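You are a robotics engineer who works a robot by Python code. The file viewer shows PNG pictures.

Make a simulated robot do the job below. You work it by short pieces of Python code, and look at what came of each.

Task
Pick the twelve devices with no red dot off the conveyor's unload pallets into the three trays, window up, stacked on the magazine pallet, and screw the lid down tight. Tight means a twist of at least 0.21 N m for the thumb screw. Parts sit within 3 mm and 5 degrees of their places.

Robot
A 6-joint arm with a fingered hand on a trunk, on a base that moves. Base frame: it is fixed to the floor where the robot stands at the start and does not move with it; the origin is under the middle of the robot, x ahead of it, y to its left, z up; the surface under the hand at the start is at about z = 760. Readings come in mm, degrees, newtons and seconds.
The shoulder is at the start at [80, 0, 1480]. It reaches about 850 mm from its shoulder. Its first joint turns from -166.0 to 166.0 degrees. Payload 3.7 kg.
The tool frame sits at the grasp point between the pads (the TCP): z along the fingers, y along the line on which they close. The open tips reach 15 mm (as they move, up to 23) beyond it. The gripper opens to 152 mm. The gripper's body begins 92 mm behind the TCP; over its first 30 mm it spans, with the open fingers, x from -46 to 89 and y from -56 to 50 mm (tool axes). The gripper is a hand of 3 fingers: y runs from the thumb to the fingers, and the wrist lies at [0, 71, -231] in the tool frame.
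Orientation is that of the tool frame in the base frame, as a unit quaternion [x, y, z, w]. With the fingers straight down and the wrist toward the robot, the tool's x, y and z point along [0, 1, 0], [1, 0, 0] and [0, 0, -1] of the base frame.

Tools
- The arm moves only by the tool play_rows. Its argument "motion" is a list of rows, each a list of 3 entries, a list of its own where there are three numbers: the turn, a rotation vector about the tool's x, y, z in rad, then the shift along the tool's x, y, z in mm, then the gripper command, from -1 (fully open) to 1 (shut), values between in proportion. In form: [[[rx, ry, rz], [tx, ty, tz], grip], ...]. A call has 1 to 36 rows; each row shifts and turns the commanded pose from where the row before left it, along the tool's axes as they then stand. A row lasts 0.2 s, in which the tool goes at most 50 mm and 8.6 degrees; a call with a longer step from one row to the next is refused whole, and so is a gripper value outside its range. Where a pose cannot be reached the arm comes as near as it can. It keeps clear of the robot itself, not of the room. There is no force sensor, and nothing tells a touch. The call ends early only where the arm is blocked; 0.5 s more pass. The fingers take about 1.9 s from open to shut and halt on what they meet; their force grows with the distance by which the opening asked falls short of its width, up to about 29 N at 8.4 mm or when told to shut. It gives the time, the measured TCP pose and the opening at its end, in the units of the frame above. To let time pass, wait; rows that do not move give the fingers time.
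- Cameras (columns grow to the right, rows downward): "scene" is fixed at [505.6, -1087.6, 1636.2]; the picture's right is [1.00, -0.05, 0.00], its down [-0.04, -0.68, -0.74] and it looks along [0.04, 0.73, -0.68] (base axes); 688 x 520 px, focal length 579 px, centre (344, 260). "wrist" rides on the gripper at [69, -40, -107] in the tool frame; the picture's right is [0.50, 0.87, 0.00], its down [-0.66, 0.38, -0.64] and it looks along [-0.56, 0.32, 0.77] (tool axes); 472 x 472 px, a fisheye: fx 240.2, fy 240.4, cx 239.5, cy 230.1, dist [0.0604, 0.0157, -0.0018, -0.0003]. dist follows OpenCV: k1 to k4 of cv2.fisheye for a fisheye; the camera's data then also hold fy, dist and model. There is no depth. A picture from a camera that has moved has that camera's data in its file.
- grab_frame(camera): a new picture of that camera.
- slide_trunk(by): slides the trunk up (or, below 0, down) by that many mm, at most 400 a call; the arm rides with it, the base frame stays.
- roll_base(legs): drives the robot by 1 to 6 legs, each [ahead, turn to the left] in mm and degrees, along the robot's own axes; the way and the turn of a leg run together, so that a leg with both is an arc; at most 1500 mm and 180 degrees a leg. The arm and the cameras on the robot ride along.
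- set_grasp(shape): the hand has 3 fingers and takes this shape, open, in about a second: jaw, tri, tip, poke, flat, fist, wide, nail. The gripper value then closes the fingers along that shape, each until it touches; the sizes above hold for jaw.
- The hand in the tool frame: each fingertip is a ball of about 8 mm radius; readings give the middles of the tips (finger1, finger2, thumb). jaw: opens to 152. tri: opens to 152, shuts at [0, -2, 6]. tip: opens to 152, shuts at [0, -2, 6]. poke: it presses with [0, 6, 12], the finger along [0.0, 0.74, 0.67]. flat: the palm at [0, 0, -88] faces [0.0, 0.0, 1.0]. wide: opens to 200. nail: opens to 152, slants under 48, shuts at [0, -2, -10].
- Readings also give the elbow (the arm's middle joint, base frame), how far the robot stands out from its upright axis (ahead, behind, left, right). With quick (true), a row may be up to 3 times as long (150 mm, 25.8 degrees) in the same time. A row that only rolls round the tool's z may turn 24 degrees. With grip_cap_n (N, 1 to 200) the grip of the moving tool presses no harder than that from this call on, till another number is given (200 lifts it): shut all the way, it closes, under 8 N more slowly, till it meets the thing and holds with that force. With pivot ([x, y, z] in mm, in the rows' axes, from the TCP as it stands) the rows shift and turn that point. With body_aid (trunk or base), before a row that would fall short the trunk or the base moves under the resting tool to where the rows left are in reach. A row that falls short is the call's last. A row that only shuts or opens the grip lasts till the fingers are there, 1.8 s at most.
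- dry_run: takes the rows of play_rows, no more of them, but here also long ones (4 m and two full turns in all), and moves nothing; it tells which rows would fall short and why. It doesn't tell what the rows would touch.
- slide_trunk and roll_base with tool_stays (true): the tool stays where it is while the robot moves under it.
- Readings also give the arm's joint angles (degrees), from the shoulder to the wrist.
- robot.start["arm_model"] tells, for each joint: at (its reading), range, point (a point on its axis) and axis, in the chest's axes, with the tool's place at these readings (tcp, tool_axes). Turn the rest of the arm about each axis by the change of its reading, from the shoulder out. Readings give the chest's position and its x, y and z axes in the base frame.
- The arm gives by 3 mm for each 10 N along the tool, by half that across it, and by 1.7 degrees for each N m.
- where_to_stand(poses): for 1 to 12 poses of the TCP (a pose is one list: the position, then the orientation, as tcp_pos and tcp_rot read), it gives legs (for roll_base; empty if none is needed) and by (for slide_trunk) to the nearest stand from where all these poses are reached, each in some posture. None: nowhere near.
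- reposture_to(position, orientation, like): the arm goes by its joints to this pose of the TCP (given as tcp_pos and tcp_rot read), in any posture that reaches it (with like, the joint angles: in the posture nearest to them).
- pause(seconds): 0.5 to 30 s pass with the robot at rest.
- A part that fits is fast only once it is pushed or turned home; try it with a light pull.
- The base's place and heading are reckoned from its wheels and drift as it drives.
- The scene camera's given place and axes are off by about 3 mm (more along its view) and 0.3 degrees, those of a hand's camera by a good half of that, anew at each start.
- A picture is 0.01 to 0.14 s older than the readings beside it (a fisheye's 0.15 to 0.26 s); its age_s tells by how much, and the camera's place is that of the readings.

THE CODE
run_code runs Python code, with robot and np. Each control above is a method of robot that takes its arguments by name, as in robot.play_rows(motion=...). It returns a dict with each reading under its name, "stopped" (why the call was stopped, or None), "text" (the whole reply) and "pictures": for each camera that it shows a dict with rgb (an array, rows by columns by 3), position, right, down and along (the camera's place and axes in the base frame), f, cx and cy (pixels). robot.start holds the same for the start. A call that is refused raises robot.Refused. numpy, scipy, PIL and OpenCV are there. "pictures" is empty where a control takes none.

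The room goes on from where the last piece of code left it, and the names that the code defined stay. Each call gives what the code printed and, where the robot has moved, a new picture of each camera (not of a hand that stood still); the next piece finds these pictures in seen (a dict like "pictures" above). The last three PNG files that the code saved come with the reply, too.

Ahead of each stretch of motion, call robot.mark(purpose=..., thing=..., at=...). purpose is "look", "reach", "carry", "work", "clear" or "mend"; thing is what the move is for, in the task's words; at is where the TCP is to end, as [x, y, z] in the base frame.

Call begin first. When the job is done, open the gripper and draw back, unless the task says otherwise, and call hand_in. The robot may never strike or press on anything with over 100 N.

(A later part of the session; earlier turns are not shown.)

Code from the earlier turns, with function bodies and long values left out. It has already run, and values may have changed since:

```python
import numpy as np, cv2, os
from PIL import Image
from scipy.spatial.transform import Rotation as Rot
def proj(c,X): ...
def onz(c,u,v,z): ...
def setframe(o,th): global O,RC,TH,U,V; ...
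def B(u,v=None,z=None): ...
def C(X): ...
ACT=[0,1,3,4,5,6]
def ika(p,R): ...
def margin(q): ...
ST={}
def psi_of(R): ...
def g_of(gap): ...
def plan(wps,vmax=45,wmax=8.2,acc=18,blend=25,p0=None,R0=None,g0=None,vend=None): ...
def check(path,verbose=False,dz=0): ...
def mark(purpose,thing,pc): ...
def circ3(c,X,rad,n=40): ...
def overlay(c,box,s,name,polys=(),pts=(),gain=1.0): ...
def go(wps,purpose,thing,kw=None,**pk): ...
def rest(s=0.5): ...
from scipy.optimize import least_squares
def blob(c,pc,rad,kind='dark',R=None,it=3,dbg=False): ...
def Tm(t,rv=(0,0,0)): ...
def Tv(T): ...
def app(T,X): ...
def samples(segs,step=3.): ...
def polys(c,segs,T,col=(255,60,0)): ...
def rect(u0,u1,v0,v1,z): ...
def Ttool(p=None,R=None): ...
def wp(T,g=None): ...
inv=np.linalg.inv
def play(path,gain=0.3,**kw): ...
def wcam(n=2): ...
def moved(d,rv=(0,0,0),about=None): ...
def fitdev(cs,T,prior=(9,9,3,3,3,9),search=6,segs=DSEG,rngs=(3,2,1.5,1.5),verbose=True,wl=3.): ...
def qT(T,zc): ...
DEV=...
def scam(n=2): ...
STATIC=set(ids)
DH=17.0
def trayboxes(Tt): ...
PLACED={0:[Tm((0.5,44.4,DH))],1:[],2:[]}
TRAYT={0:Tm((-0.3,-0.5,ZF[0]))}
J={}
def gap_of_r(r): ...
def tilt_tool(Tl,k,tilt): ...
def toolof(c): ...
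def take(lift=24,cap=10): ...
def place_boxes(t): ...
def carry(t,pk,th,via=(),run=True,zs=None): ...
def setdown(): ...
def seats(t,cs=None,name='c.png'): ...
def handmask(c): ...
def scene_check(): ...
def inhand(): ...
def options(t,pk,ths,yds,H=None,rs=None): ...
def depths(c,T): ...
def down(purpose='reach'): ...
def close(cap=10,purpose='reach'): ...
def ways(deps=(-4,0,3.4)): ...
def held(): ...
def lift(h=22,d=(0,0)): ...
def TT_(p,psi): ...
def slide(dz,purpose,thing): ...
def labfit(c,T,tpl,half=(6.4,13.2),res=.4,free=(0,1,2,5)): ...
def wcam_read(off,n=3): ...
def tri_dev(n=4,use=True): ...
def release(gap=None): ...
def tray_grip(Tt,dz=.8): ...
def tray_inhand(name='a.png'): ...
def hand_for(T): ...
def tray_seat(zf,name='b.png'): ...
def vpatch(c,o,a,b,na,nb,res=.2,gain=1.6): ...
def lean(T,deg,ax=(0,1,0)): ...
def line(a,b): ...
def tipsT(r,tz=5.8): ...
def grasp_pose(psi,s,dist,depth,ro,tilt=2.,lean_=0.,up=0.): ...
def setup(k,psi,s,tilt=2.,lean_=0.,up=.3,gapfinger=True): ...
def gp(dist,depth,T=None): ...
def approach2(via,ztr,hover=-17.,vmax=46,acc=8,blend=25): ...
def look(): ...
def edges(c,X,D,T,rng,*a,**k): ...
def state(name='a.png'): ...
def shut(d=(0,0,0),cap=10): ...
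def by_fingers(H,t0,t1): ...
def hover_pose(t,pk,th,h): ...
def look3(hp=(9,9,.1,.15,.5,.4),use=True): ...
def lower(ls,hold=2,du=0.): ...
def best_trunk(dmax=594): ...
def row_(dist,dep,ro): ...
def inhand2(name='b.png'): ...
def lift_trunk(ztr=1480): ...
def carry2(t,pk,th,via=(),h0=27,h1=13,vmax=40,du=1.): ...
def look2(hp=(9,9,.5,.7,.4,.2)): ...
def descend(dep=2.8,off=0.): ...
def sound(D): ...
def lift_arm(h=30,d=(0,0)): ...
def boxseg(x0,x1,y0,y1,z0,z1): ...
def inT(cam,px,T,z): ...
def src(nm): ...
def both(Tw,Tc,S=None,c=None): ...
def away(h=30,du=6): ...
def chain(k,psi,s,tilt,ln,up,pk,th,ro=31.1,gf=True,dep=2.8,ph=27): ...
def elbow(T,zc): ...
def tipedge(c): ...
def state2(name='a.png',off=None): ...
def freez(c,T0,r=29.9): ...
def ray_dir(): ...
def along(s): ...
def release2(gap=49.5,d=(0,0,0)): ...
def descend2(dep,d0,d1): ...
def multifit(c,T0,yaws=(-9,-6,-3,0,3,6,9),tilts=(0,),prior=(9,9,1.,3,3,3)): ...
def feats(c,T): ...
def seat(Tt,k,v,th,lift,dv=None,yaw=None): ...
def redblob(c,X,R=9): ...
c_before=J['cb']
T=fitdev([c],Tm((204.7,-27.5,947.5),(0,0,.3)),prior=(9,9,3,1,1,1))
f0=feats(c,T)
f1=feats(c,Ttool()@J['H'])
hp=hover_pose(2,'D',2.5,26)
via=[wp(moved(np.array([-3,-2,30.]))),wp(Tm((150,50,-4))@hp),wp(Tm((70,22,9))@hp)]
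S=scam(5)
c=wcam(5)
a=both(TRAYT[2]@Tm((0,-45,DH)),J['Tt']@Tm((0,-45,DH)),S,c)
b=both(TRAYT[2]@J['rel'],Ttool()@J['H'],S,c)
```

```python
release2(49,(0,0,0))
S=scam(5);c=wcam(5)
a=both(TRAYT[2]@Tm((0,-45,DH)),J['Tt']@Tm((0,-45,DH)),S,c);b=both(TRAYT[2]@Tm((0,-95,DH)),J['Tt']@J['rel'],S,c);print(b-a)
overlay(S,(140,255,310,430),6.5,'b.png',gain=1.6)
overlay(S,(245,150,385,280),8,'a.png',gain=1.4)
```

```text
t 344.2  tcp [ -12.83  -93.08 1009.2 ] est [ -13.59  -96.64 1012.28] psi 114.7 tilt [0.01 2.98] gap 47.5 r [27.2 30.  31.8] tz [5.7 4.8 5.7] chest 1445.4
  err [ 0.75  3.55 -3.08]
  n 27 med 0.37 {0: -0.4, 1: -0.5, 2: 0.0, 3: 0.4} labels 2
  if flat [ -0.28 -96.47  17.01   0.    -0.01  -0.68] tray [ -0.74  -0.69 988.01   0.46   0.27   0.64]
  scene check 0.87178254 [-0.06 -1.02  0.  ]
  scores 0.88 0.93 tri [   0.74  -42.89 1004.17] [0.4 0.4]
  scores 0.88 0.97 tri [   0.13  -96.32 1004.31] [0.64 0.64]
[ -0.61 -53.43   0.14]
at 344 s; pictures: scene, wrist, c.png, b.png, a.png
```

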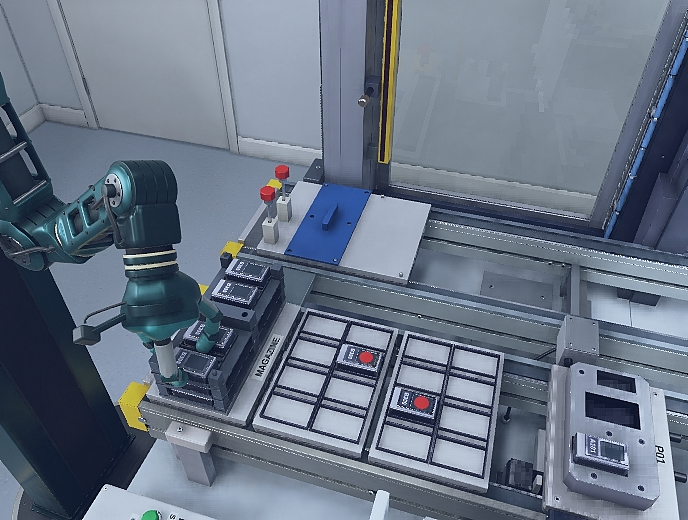

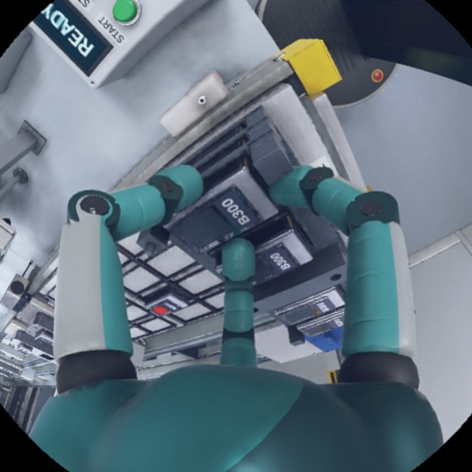

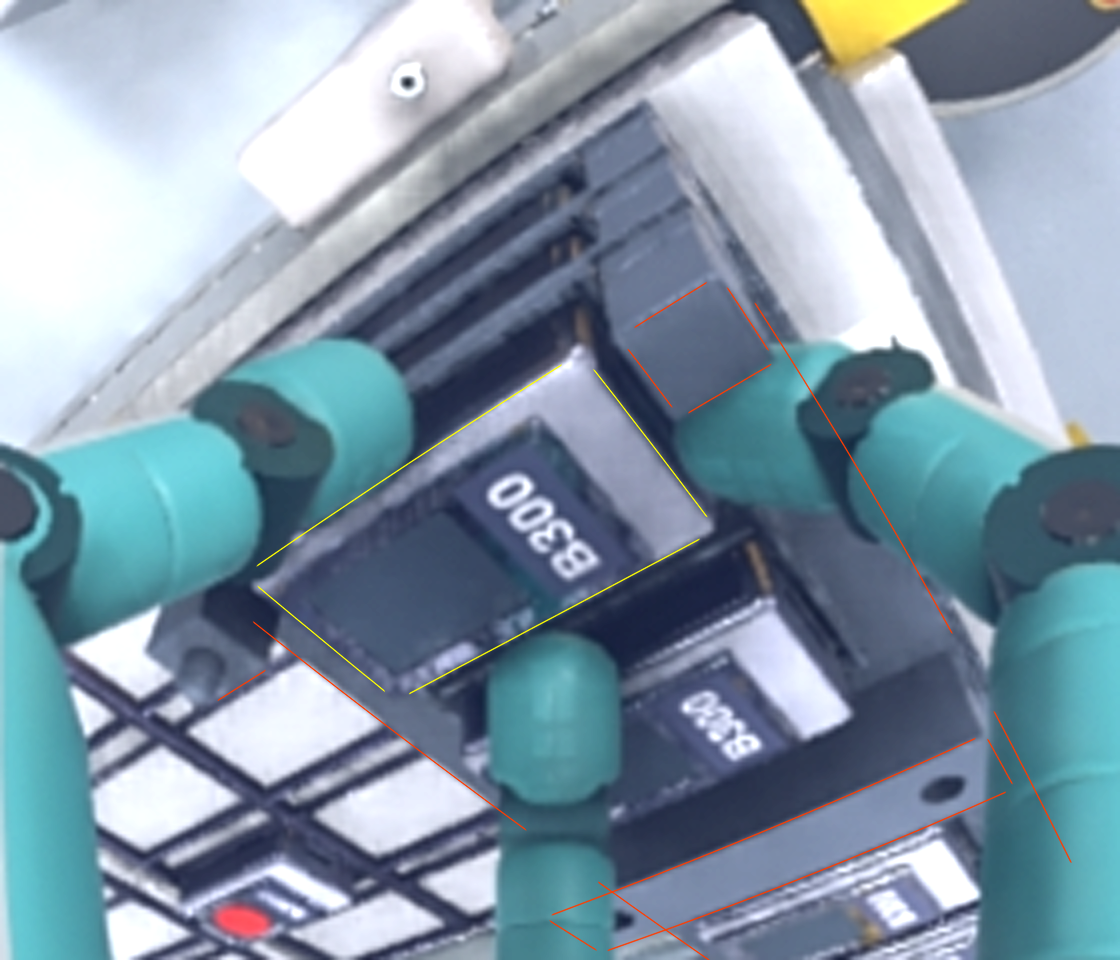

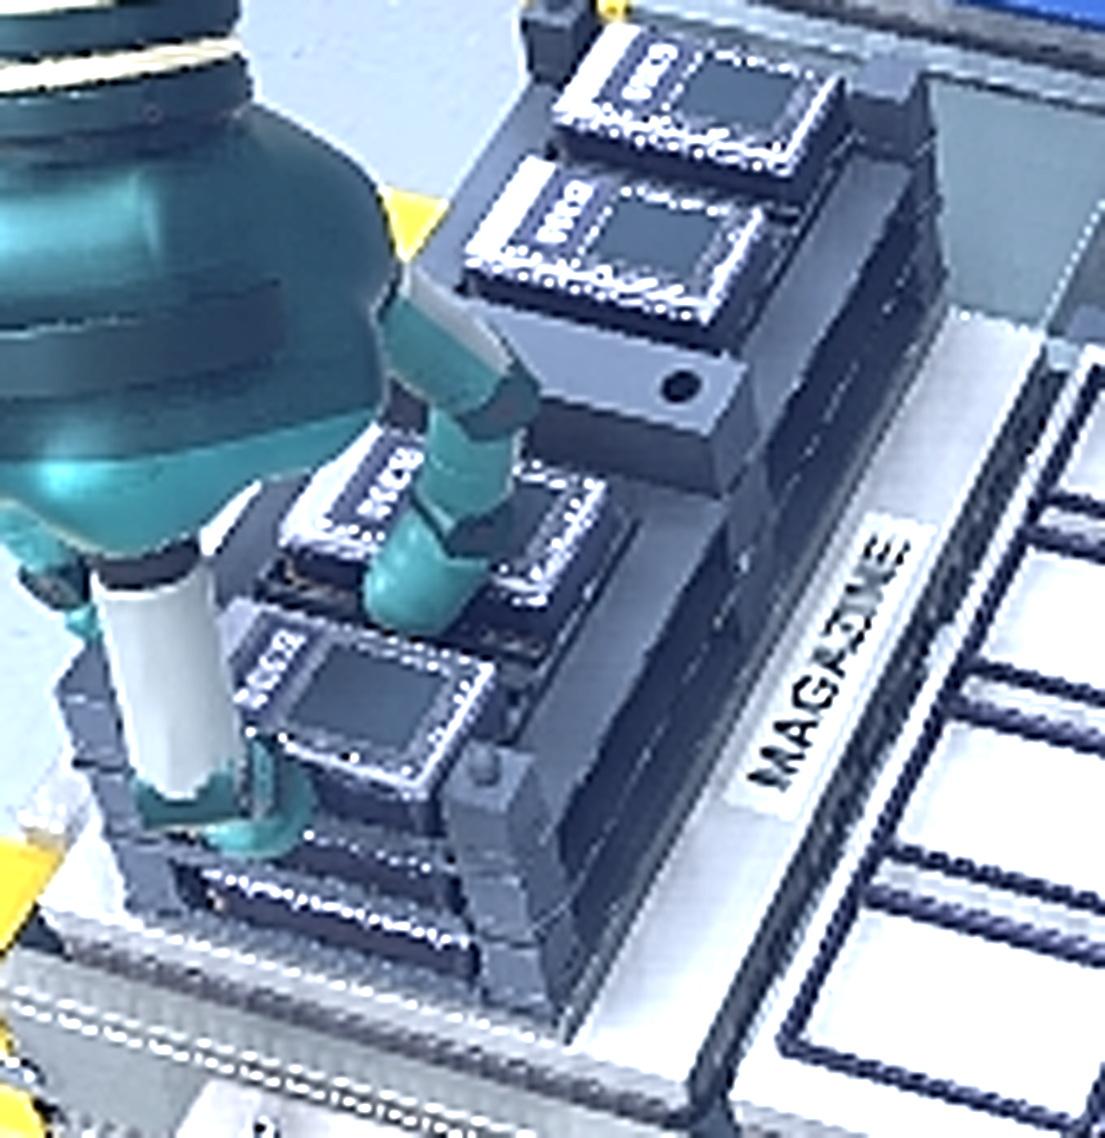

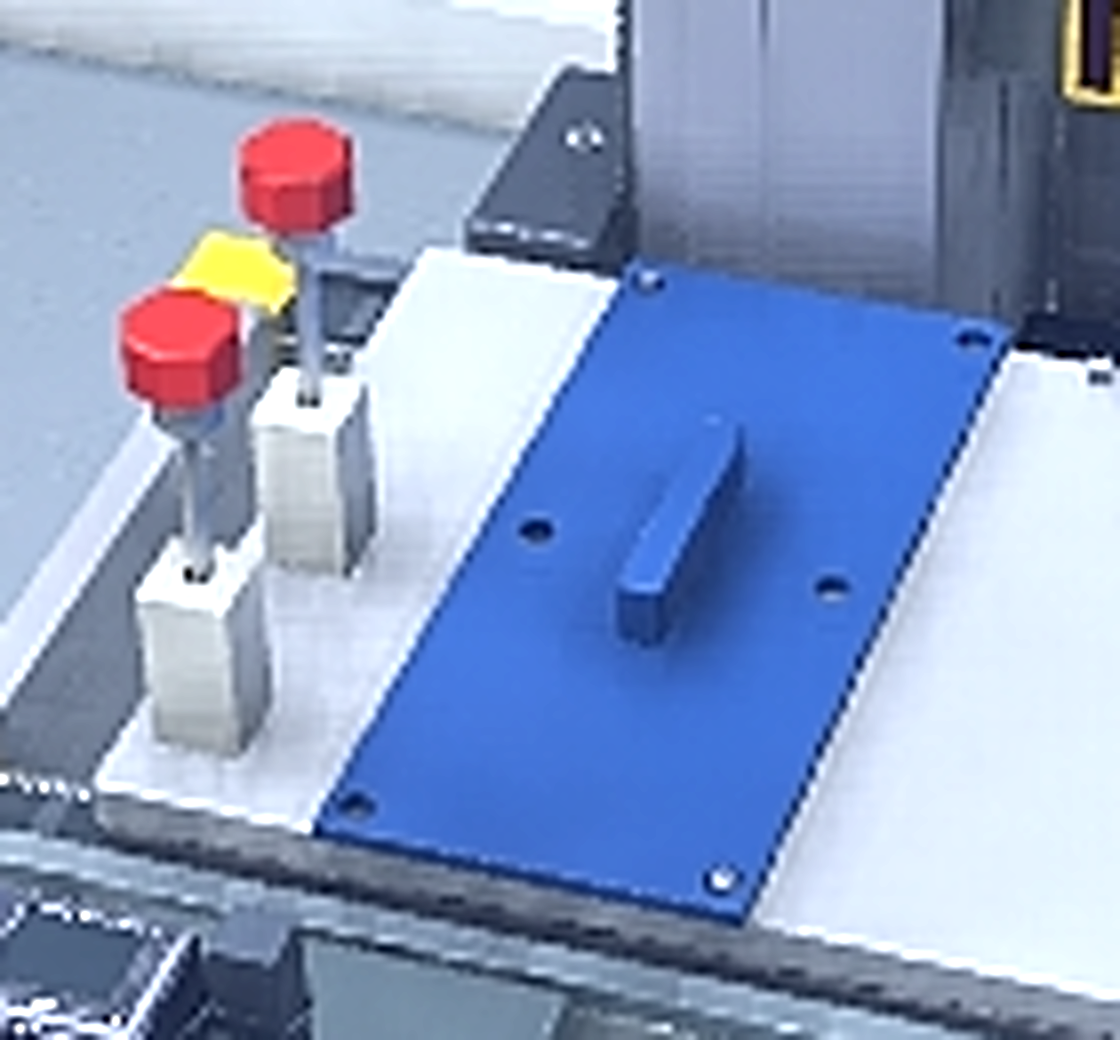

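```python
PLACED[2].append(Tm((-.3,-96.1,DH)));PLACED[2][2]=Tm((.6,-43.,DH))
S=scam(10)
f=lambda x,y:(245+x/8-.5,150+y/8-.5)
def height(cam,px,uv):
    so=least_squares(lambda z:proj(cam,B(uv[0],uv[1],z[0]))-px,[950.]);return so.x[0],so.fun
for p in((618,638),(660,646)):print('handle foot',C(onz(S,*f(*p),926.5)))
a=C(onz(S,*f(660,646),926.5));print(height(S,f(664,598),a))
for z in (944.5,946.5):print(z,[C(onz(S,*f(*p),z)).round(1).tolist() for p in((618,591),(664,598),(703,420),(745,428))])
L0=Tm((56.5,342,926.5))
HOL=[(-38,0),(38,0),(-45,-108),(45,108),(45,-108),(-45,108)]
print([C(onz(S,*blob(S,app(L0,(a,b,0)),4.2,'dark',R=7),926.5)).round(1).tolist() for a,b in HOL[:4]])
LIDE=rect(-52,52,-115,115,0);print(LIDE)
overlay(S,(245,150,385,280),8,'a.png',polys(S,LIDE,L0)+polys(S,boxseg(-5,5,-35,35,0,19),L0,(255,255,0)),gain=1.3)
for z in (1445,1478):
    print(z,[(np.round(qT(T,z)[0][ACT]).tolist(),round(qT(T,z)[1])) for T in (TT_((60,342,945),120),TT_((4,0,1033),120),TT_((4,0,1050),120),TT_((60,150,1060),120),TT_((60,300,1060),120))])
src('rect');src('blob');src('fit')
```

```text
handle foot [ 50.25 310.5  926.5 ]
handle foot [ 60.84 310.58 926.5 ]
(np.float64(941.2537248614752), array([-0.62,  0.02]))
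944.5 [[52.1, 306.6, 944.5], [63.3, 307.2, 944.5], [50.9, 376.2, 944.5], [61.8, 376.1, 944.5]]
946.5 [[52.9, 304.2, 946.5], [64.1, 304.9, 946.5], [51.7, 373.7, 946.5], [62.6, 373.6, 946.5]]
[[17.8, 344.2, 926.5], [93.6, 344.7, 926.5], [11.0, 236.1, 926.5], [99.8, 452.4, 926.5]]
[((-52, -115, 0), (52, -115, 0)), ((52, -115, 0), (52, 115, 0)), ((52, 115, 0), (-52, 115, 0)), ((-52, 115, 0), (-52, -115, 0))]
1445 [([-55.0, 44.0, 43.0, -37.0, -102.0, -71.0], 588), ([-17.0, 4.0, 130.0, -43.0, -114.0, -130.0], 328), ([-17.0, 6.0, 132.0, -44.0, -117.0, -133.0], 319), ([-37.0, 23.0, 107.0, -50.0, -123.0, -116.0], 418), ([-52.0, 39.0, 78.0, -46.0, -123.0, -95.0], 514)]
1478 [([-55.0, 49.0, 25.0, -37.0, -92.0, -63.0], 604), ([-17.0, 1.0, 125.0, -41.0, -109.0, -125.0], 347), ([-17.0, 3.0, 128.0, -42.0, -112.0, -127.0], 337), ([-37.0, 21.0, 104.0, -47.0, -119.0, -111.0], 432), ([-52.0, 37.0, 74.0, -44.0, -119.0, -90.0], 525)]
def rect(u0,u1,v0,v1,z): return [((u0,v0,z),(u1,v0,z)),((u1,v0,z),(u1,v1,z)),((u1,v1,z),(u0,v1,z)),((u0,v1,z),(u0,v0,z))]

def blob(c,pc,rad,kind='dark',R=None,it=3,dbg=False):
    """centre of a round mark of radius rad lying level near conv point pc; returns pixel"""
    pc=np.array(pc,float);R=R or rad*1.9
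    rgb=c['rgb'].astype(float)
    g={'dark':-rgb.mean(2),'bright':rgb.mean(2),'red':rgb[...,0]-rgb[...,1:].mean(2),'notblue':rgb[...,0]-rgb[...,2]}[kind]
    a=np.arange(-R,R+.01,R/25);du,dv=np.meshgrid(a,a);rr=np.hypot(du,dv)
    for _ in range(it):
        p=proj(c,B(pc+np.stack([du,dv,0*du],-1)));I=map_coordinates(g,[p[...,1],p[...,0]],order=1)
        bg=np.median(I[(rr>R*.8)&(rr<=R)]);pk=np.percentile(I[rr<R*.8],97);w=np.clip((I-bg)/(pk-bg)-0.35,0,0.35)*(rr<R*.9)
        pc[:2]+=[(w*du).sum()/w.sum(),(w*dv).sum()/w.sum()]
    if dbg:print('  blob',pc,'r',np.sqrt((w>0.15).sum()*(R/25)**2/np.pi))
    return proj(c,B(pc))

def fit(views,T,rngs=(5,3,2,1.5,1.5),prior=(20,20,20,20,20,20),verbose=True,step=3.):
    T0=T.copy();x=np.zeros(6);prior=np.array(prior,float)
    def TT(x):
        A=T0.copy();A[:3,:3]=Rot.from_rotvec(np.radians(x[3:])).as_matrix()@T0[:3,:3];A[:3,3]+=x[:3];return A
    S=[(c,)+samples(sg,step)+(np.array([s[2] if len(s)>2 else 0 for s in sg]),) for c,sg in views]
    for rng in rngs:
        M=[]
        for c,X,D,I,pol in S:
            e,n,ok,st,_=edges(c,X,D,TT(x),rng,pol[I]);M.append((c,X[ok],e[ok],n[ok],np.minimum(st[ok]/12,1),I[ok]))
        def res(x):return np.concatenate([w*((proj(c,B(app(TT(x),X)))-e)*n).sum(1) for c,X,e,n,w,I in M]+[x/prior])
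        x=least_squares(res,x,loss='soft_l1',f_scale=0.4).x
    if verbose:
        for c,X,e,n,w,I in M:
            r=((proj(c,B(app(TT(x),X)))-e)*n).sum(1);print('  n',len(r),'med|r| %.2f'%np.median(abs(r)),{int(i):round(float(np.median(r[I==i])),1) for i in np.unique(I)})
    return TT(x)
at 344 s; pictures: a.png
```

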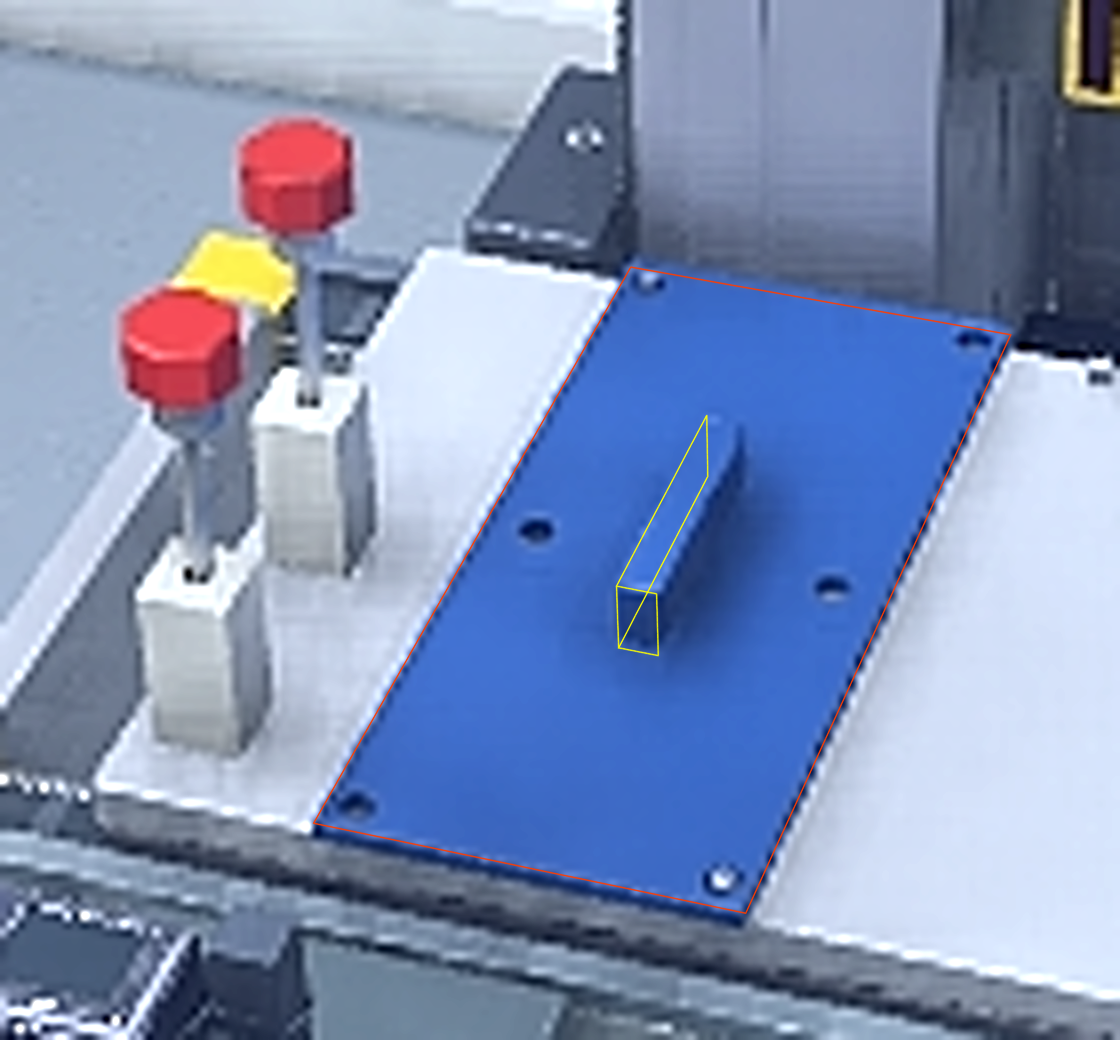

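```python
hd=np.radians(ST['r']['robot x, y, heading'][2])
def qB(T,b,zc=1478.):
    cp=ST['cp'].copy();cp[2]=zc;cp[:2]-=b*np.array([np.cos(hd),np.sin(hd)]);return ika(ST['cR'].T@(B(T[:3,3])-cp),ST['cR'].T@RC@T[:3,:3])
def rng_(p,b,zc=1478.,m=2.5):
    ok=[ps for ps in range(20,240) if (lambda q,d:q is not None and d<=599 and margin(q)>=m and q[6]<0)(*qB(TT_(p,ps),b,zc))]
    return (min(ok),max(ok)) if ok else None
for b in (0,100,150,180,210,240):
    print(b,'screw-',rng_((-38,0,1030),b),'screw+',rng_((38,0,1030),b),'above-',rng_((-38,0,1135),b),'above+',rng_((38,0,1135),b),'h1',rng_((-30,258,1028),b),rng_((-30,258,1135),b),'h2',rng_((-30,328,1028),b),rng_((-30,328,1135),b),'lid',rng_((4,0,1045),b))
```

```text
0 screw- (116, 172) screw+ (109, 171) above- None above+ None h1 (146, 215) (188, 210) h2 (145, 221) (177, 217) lid (117, 171)
100 screw- (105, 170) screw+ (93, 170) above- (152, 165) above+ (125, 166) h1 (124, 205) (155, 202) h2 (117, 212) (148, 209) lid (103, 170)
150 screw- (98, 170) screw+ (81, 170) above- (132, 166) above+ (110, 167) h1 (109, 202) (139, 199) h2 (112, 209) (132, 207) lid (94, 170)
180 screw- (92, 170) screw+ (62, 170) above- (123, 166) above+ (101, 168) h1 (88, 201) (130, 198) h2 (129, 207) (117, 205) lid (86, 170)
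210 screw- (85, 170) screw+ (82, 171) above- (114, 167) above+ (89, 168) h1 (110, 199) (118, 197) h2 (146, 206) (121, 204) lid (75, 170)
240 screw- (75, 170) screw+ (106, 171) above- (105, 167) above+ (81, 169) h1 (130, 198) (104, 196) h2 (166, 205) (139, 203) lid (73, 170)
at 344 s; pictures: none, as the robot has not moved
```

```python
ST['p']=ST['pm']-RC@[.2,2.8,-2.3]
L0=Tm((56,343.5,926.5));HH=15.
def lid_hand(Tl,h):return Tm(Tl[:3,3],(0,0,Tv(Tl)[5]))@TT_((5,0,10.3+3.0+h),120)
via=[wp(moved(np.array([0,0,9.]))),wp(moved(np.array([8,6,28.]),(-2,0,2)),g_of(52))]
hov=lid_hand(L0,28)
for mid in ([wp(lean(TT_((50,115,1039),134),-2),g_of(58))],[wp(lean(TT_((70,115,1039),130),-2),g_of(58))]):
    wps=via+mid+[wp(Tm((0,-25,18))@hov,g_of(37)),wp(hov)]
    path=plan(wps,vmax=46,acc=7,blend=22,vend=5);print(len(path),check(path))
for p,R,g in path:print(C(p),round(psi_of(R)))
```

```text
17 [9, 7, 5, 4, 3, 3, 3, 3, 2, 1, 0, 1, 2, 3, 6, 8, 9]
17 [9, 7, 5, 4, 3, 2, 2, 3, 2, 1, 1, 1, 2, 3, 6, 8, 9]
[ -12.93  -95.81 1018.17] 115
[  -8.9   -92.78 1030.32] 116
[  -1.69  -80.74 1039.46] 117
[   7.52  -55.59 1039.42] 119
[  19.04  -24.14 1039.34] 121
[  32.87   13.61 1039.25] 123
[  48.01   54.95 1039.15] 126
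[  63.13   96.28 1039.03] 129
[  68.97  138.29 1032.91] 129
[  67.09  180.84 1021.79] 127
[  65.21  223.39 1010.66] 125
[  63.57  260.4  1000.99] 123
[ 62.22 290.92 993.01] 121
[ 61.25 314.63 985.98] 120
[ 61.   330.29 977.3 ] 120
[ 61.   339.62 970.6 ] 120
[ 61.  343.5 967.8] 120
at 344 s; pictures: none, as the robot has not moved
```

```python
wps=via+[wp(lean(TT_((55,100,1039),133),-2),g_of(58)),wp(lean(TT_((62,225,1008),129),-2),g_of(48)),wp(Tm((0,-20,16))@hov,g_of(37)),wp(hov)]
go(wps,'reach','lid',vmax=46,acc=7,blend=22,vend=5,kw=dict(gain=0));rest()
ST['p']=ST['pm']-RC@[.2,2.6,-2.]
c=wcam(6)
HAN=rect(-5,5,-35,35,HH)
overlay(c,(0,0,472,372),2.6,'a.png',polys(c,LIDE+HAN,L0),gain=1.3)
seats(2)
S=scam(5);print([C(onz(S,*blob(S,app(TRAYT[2],(s*38,0,22)),4.2,'dark',R=7),1010.5)) for s in(-1,1)])
```

```text
margins [9, 7, 5, 4, 4, 3, 3, 4, 3, 3, 3, 2, 3, 4, 6, 8, 9]
t 348.1  tcp [ 63.54 344.11 964.2 ] est [ 61.  343.5 967.8] psi 119.8 tilt [ 0.19 -0.42] gap 36.3 r [25.2 26.2 27.4] tz [5.8 5.5 6.9] chest 1444.2
  err [ 2.54  0.61 -3.6 ]
t 348.6  tcp [ 63.   344.44 965.1 ] est [ 61.  343.5 967.8] psi 119.8 tilt [ 0.14 -0.31] gap 37.2 r [26.2 25.8 27.4] tz [6.  5.7 6.9] chest 1444.2
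  pocket   44.2 scene score 0.91 off [ 0.08 -1.73]
  pocket   94.3 scene score 0.91 off [ 0.15 -1.81]
  pocket  -43.0 scene score 0.93 off [-0.14 -2.1 ]
  pocket  -96.1 scene score 0.92 off [-0.08 -1.1 ]
[array([ -37.87,   -0.08, 1010.5 ]), array([  38.35,   -0.27, 1010.5 ])]
at 349 s; pictures: scene, wrist, a.png, c.png
```

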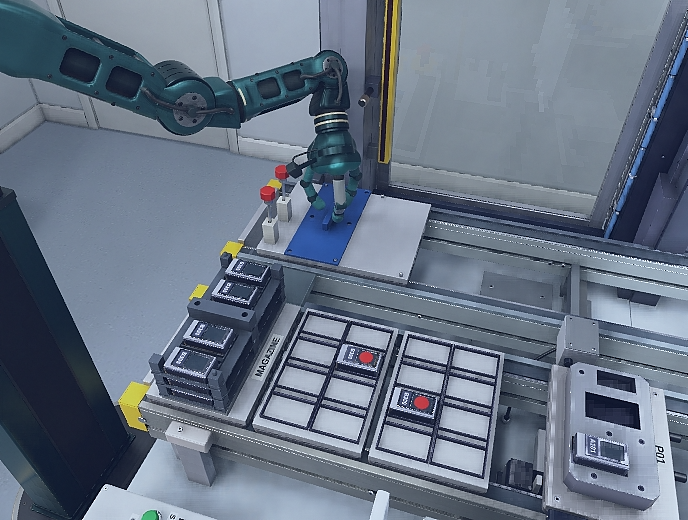

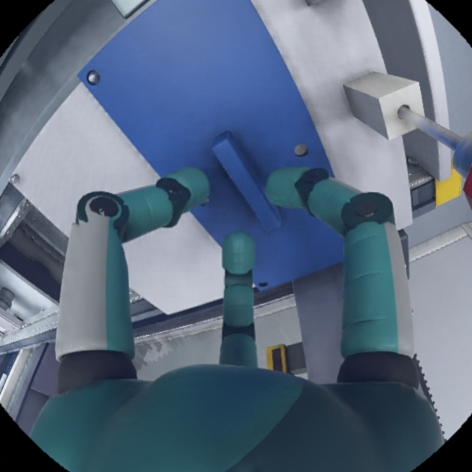

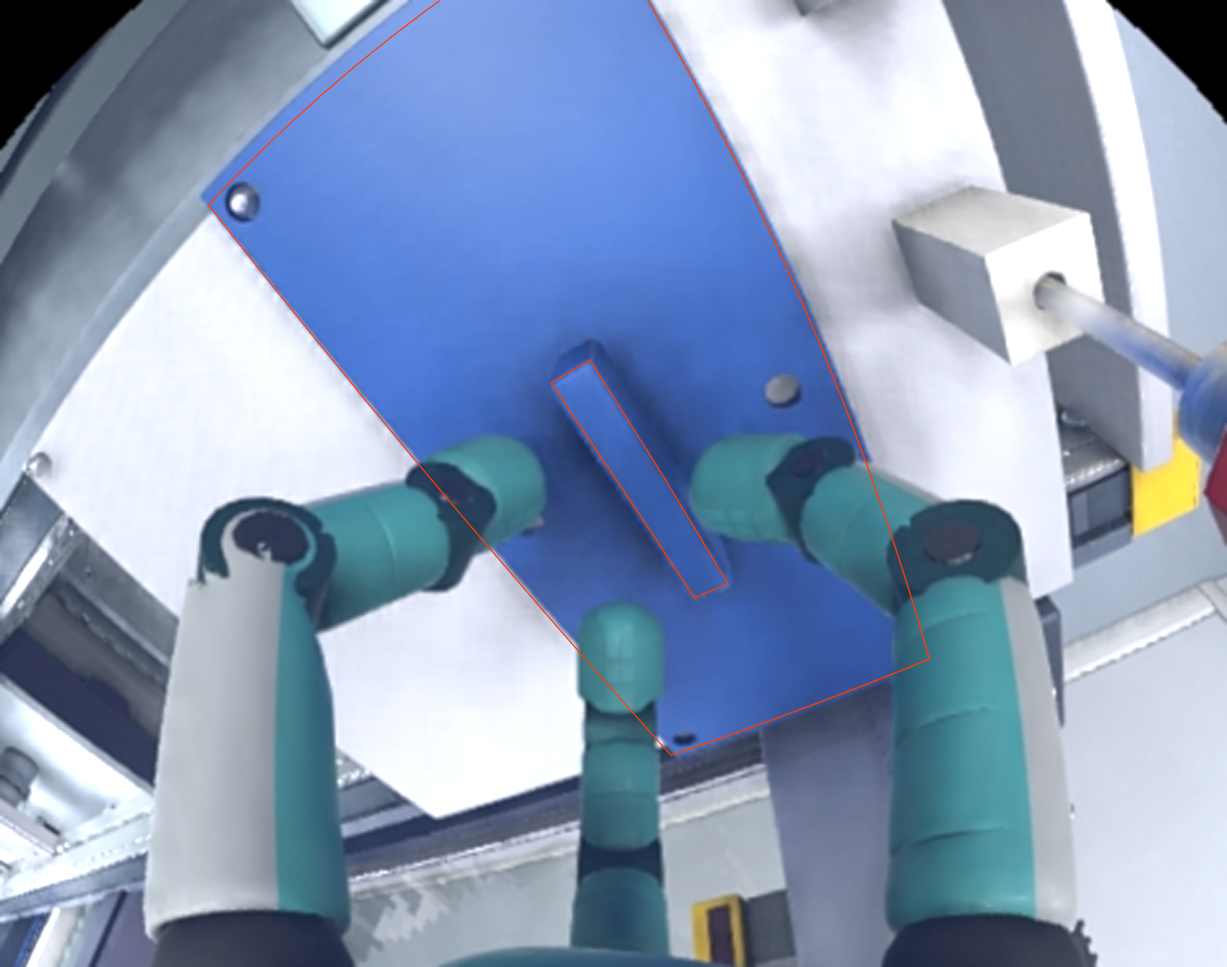

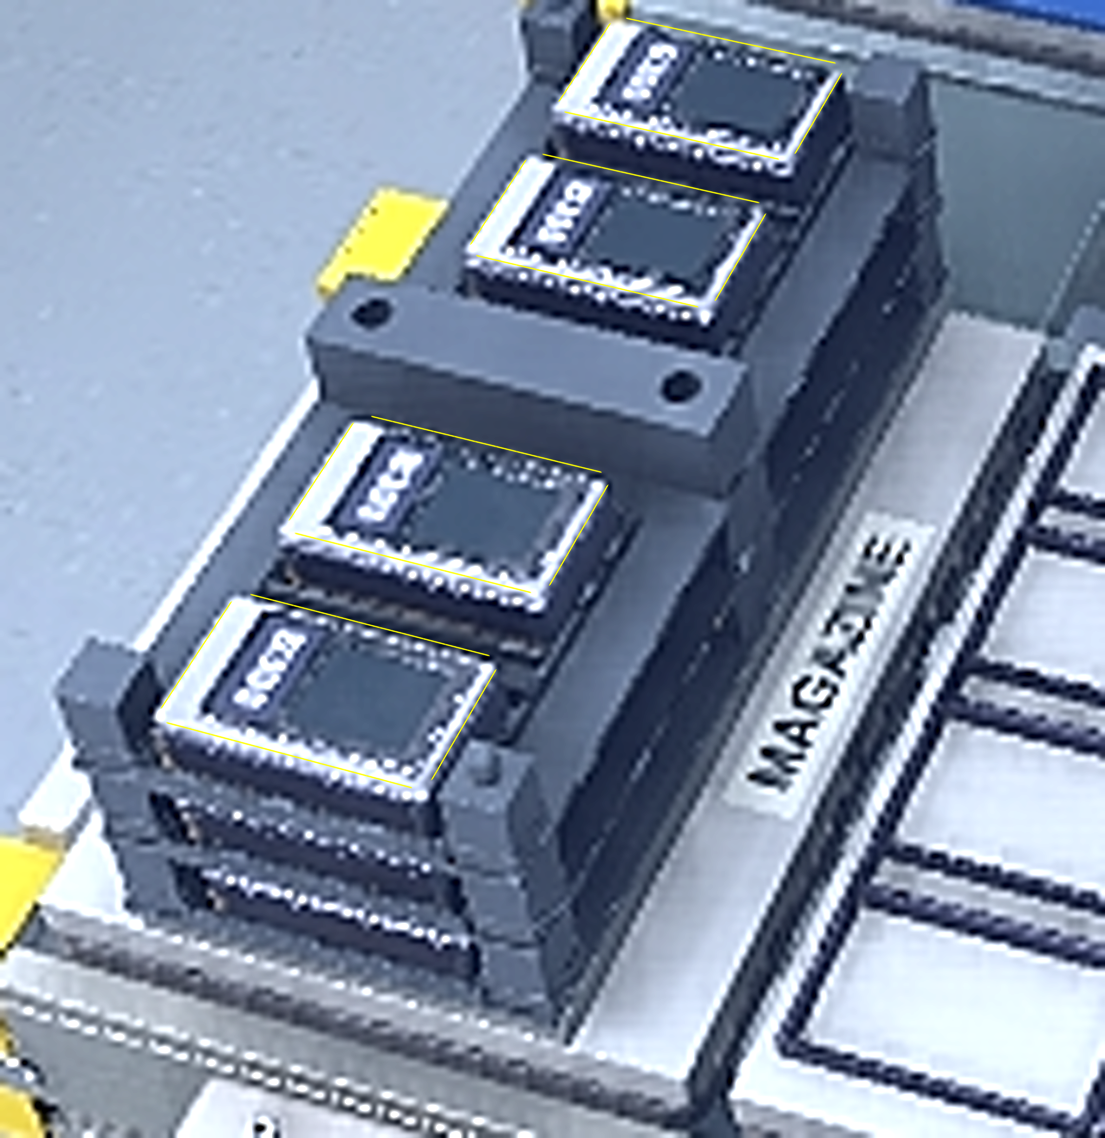

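```python
WL0=c;SL0=S
LE=[((-52,-100,0),(-52,110,0)),((52,-110,0),(52,110,0)),((-50,-115.5,0),(50,-115.5,0)),((-50,115.5,0),(50,115.5,0))]
def bluecam(c):
    d=dict(c);im=c['rgb'].astype(float);b=np.clip((im[...,2]-im[...,0])*1.6,0,255);d['rgb']=np.repeat(b[...,None],3,2).astype(np.uint8)
    for k_ in('_sm','_teal','_id'):d.pop(k_,None)
    return d
def fitlid(c,T,prior=(5,5,3,.2,.2,1.5),rngs=(5,3,2,1.5),handle=True,verbose=True):
    cb_=bluecam(c);fe=c.get('model')=='fisheye';msk=handmask(c) if fe else np.zeros(c['rgb'].shape[:2],bool)
    X,D,I=samples(LE);T0=T.copy();x=np.zeros(6);prior=np.array(prior,float)
    def TT(x):
        A=T0.copy();A[:3,:3]=Rot.from_rotvec(np.radians(x[3:])).as_matrix()@T0[:3,:3];A[:3,3]+=x[:3];return A
    H_,W_=msk.shape
    def free(P_):
        p=np.round(proj(c,B(P_))).astype(int);ins=(p>4).all(-1)&(p[...,0]<W_-4)&(p[...,1]<H_-4)
        if fe:ins&=np.hypot(p[...,0]-239,p[...,1]-230)<265
        p=np.clip(p,0,[W_-1,H_-1]);return ins&~msk[p[...,1],p[...,0]]
    for rng in rngs:
        e,n,ok,st,_=edges(cb_,X,D,TT(x),rng);ok&=free(app(TT(x),X));w=np.minimum(st/25,1)[ok];Hs=[]
        for h in [(-38,0,0),(38,0,0),(45,-108,0),(-45,-108,0)]:
            h=np.array(h,float);a=np.linspace(0,6.3,12);ring=h+np.c_[5.5*np.cos(a),5.5*np.sin(a),0*a]
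            if free(app(TT(x),ring)).all():Hs.append((h,blob(c,app(TT(x),h),4.2,'notblue',R=6.3)))
        def res(x):return np.concatenate([w*((proj(c,B(app(TT(x),X[ok])))-e[ok])*n[ok]).sum(1)]+[1.5*(proj(c,B(app(TT(x),h)))-px) for h,px in Hs]+[x/prior])
        x=least_squares(res,x,loss='soft_l1',f_scale=.4).x
    if verbose:
        r=((proj(c,B(app(TT(x),X[ok])))-e[ok])*n[ok]).sum(1)
        print('  lid n',ok.sum(),'med %.2f'%np.median(abs(r)),{int(i):(int((I[ok]==i).sum()),round(float(np.median(r[I[ok]==i])),1)) for i in np.unique(I[ok])},'holes',[(h[:2].tolist(),np.round(proj(c,B(app(TT(x),h)))-px,1).tolist()) for h,px in Hs],'->',Tv(TT(x)))
    return TT(x)
TL=fitlid(c,L0)
overlay(c,(170,100,330,260),7,'a.png',polys(c,LIDE+rect(-5,5,-35,35,HH)+rect(-5,5,-35,35,0),TL)+[(circ3(c,B(app(TL,(-38,0,0))),4.2),(255,255,0))],gain=1.5)
overlay(c,(330,40,472,230),6,'b.png',gain=1.2)
overlay(c,(170,100,330,260),7,'c.png',gain=1.7)
```

```text
lid n 126 med 0.16 {0: (39, -0.1), 1: (41, 0.2), 2: (19, -0.3), 3: (27, 0.1)} holes [([-38.0, 0.0], [-0.7, -1.5]), ([45.0, -108.0], [-1.9, -0.6])] -> [ 54.95 340.32 928.38   0.87   0.29   0.58]
at 349 s; pictures: a.png, b.png, c.png
```

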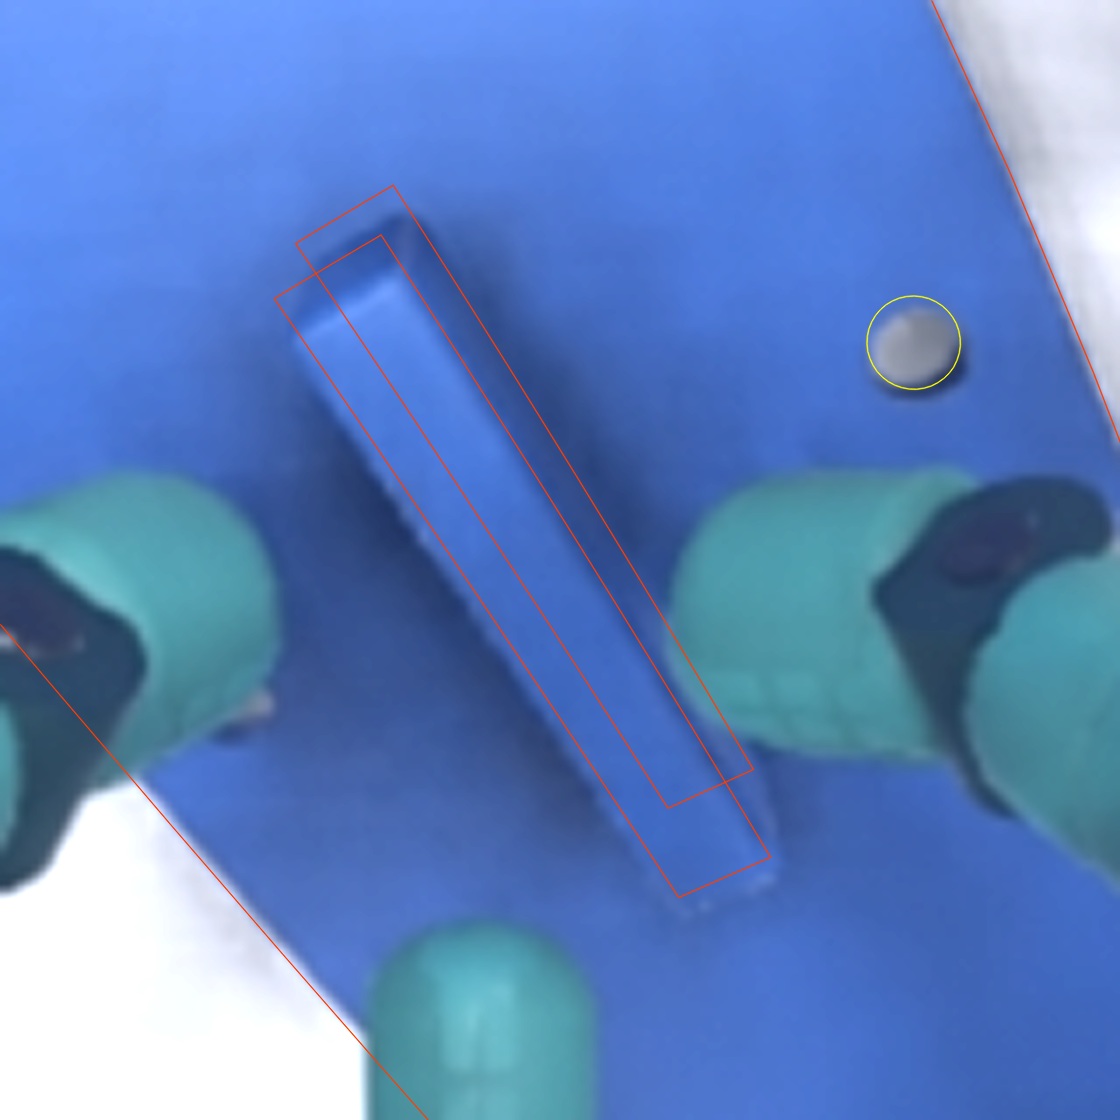

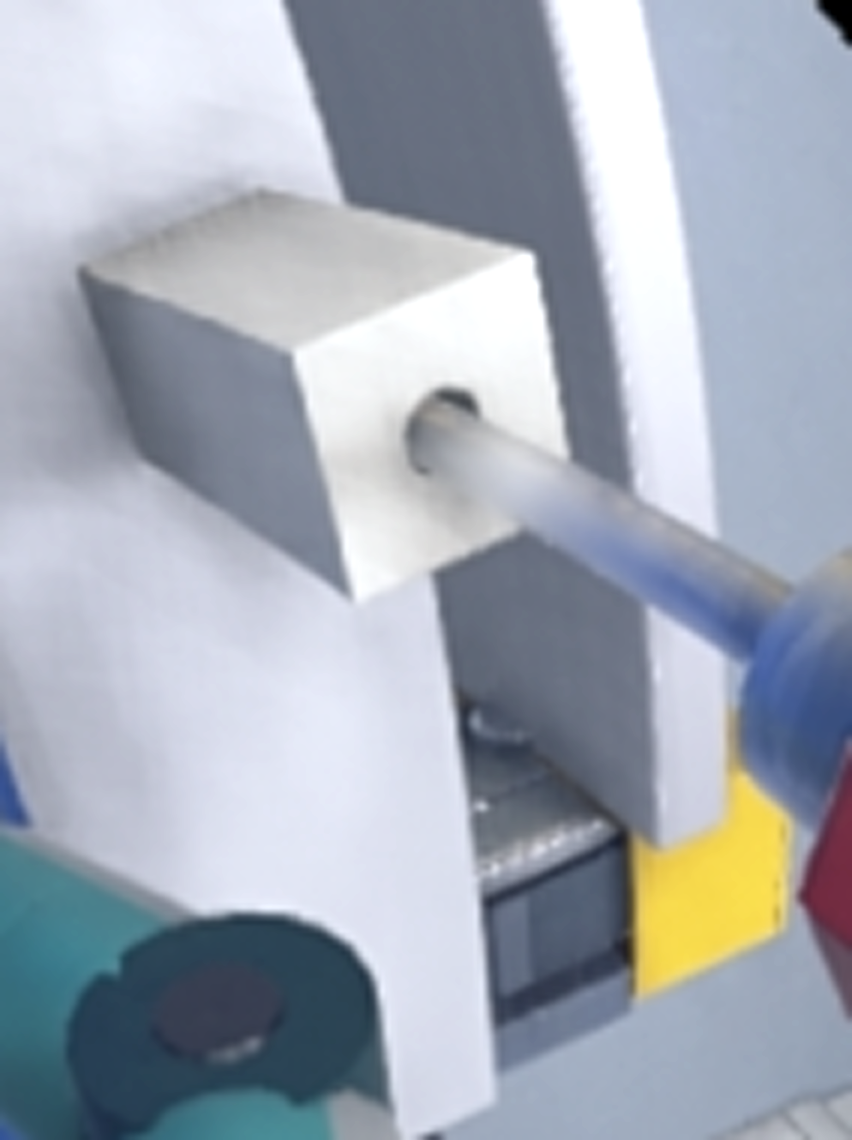

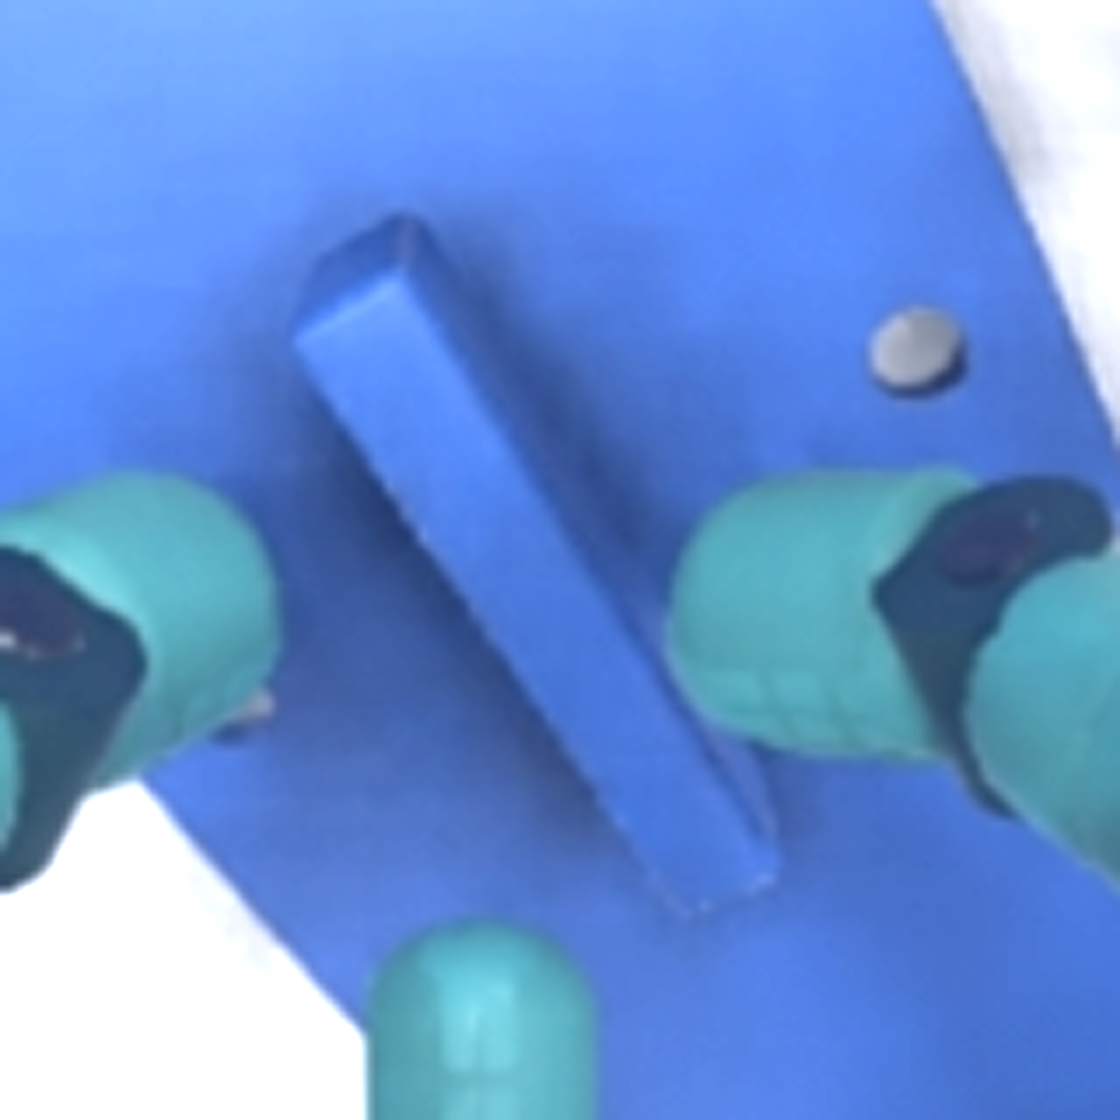

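```python
f7=lambda x,y:np.array([170+x/7-.5,100+y/7-.5])
pts=[((1,-1,1),f7(295,343)),((-1,-1,1),f7(397,277)),((-1,1,1),f7(779,877)),((1,1,1),f7(688,917)),((-1,-1,0),f7(412,214)),((1,-1,0),f7(318,268))]
hol=[((-38,0,0),f7(918,353)),((45,-108,0),np.array([241/2.6-.5,202/2.6-.5]))]
cb_=bluecam(c);X,D,I=samples(LE);e,n,ok,st,_=edges(cb_,X,D,TL,2.5)
p=np.clip(np.round(proj(c,B(app(TL,X)))).astype(int),0,471);ok&=~handmask(c)[p[:,1],p[:,0]]&(p>4).all(1)&(p<467).all(1)
def res(x):
    T=Tm(np.array([56,343,926.5])+x[:3],x[3:6]);a,b,hw,hl,hh=x[6:]
    Xs=X[ok].copy();Ik=I[ok];Xs[Ik<2,0]*=a/52;Xs[Ik>=2,1]*=b/115.5
    r=[.5*((proj(c,B(app(T,Xs)))-e[ok])*n[ok]).sum(1)]
    r+=[1.5*(proj(c,B(app(T,np.array(q)*[hw,hl,hh])))-px) for q,px in pts]+[4*(proj(c,B(app(T,q)))-px) for q,px in hol]
    return np.concatenate(r+[x[:6]/[5,5,3,.25,.25,2],(x[6:]-[52,115.5,5,35,15])/[.5,2,1,3,3]])
so=least_squares(res,np.r_[np.zeros(6),52,115.5,5,35,15],loss='soft_l1',f_scale=.7);print(so.x.round(2),np.sqrt(np.diag(np.linalg.inv(so.jac.T@so.jac))).round(2))
print(so.fun[ok.sum():].round(1))
x=so.x;TL=Tm(np.array([56,343,926.5])+x[:3],x[3:6])
overlay(c,(0,0,472,372),2.6,'a.png',polys(c,rect(-x[6],x[6],-x[7],x[7],0)+rect(-x[8],x[8],-x[9],x[9],x[10]),TL),gain=1.3)
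```

```text
[ -1.1   -1.22   1.07   0.23  -0.05   0.36  51.92 116.8    4.84  33.65  18.96] [0.13 0.22 0.33 0.19 0.23 0.15 0.18 0.37 0.22 0.3  0.55]
[-0.  -0.4  0.8  0.6 -1.1  0.1 -0.9 -0.1 -0.2 -0.7 -0.2 -0.4  0.3  0.  -0.3  1.6 -0.2 -0.2  0.4  0.9 -0.2  0.2 -0.2  0.6 -0.2 -0.5  1.3]
at 349 s; pictures: a.png
```

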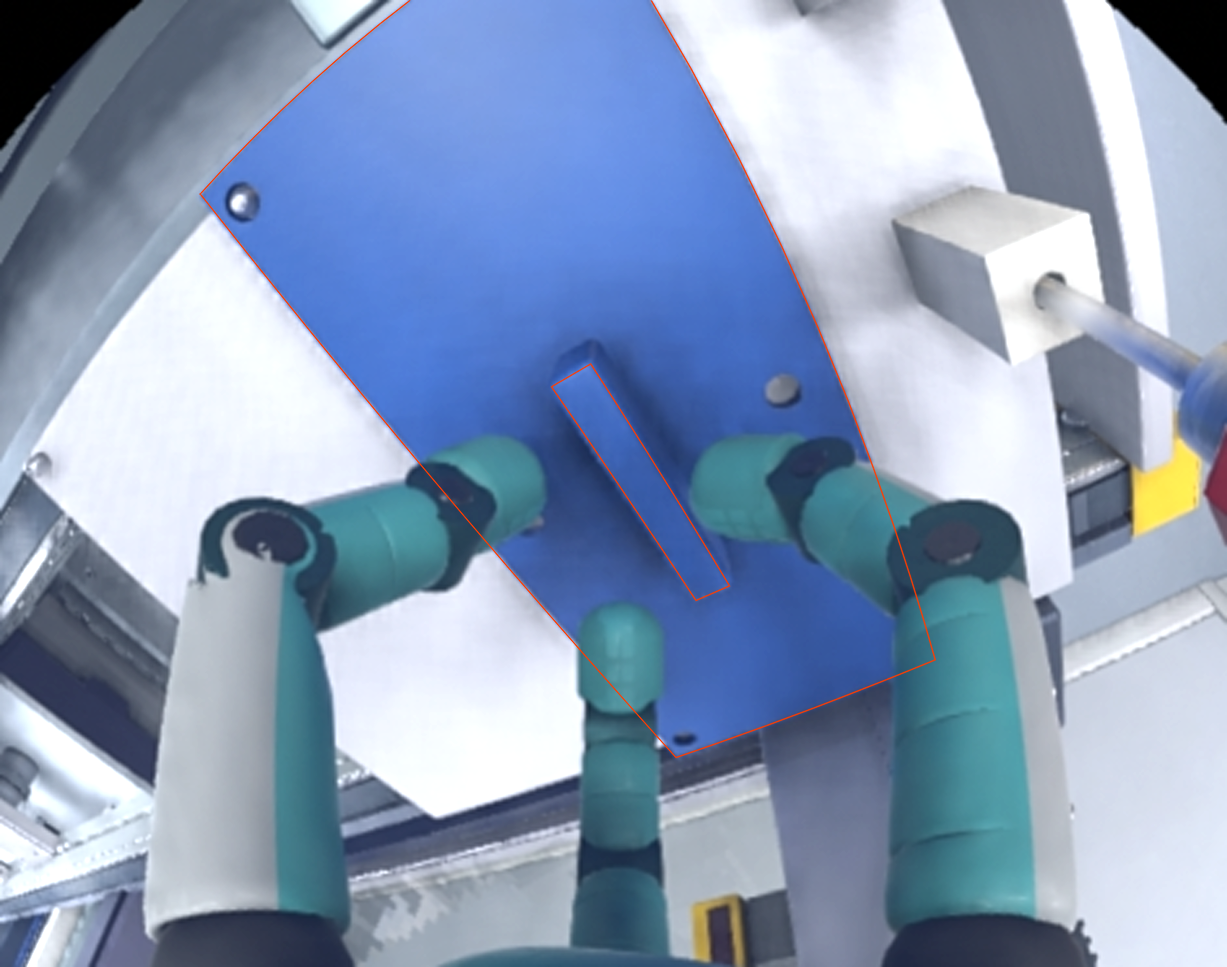

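```python
LE=[((-52,-100,0),(-52,110,0)),((52,-110,0),(52,110,0)),((-50,-116.8,0),(50,-116.8,0)),((-50,116.8,0),(50,116.8,0))]
LIDE=rect(-52,52,-116.8,116.8,0);HH=18.5;HAN=rect(-4.9,4.9,-34,34,HH)
Tg=Tm(TL[:3,3],(0,0,.2))@TT_((4.4,-1.,17.5),120)
print(qT(Tg,ST['cp'][2]))
path=plan([wp(Tm((0,0,9))@Tg),wp(Tg)],vmax=9,acc=5,blend=3,vend=2)
g1=g_of(13);Tg2=Tm((0,0,-1.5))@Tg
path+=[(B(Tg[:3,3]),RC@Tg[:3,:3],ST['g'])]
mark('reach','lid',Tg2[:3,3]);play(path,gain=0)
c=wcam(4);T=fitlid(c,TL,prior=(3,3,3,.3,.3,1));print('tips',app(inv(T)@Ttool(),np.array(ST['r']['fingertips'])).round(1).tolist())
overlay(c,(130,100,350,300),5,'a.png',polys(c,LIDE+HAN,T),gain=1.4)
```

```text
(array([ -54.56,   43.62,    0.  ,   44.05,  -37.54, -102.13,  -71.28]), np.float64(586.0730356668786))
t 349.8  tcp [ 60.4  344.56 943.1 ] est [ 59.3  340.79 945.07] psi 119.8 tilt [ 0.14 -0.31] gap 37.3 r [26.2 25.8 27.4] tz [6.  5.7 6.9] chest 1444.3
  err [ 1.1   3.76 -1.97]
  lid n 121 med 0.12 {0: (33, -0.0), 1: (43, 0.0), 2: (19, -0.0), 3: (26, 0.1)} holes [([38.0, 0.0], [-0.3, 0.5]), ([45.0, -108.0], [-0.4, 1.0])] -> [ 55.31 340.87 928.18   0.34  -0.     0.78]
tips [[-22.2, 0.4, 10.9], [17.9, 21.7, 11.1], [17.8, -23.7, 10.1]]
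at 350 s; pictures: scene, wrist, a.png
```

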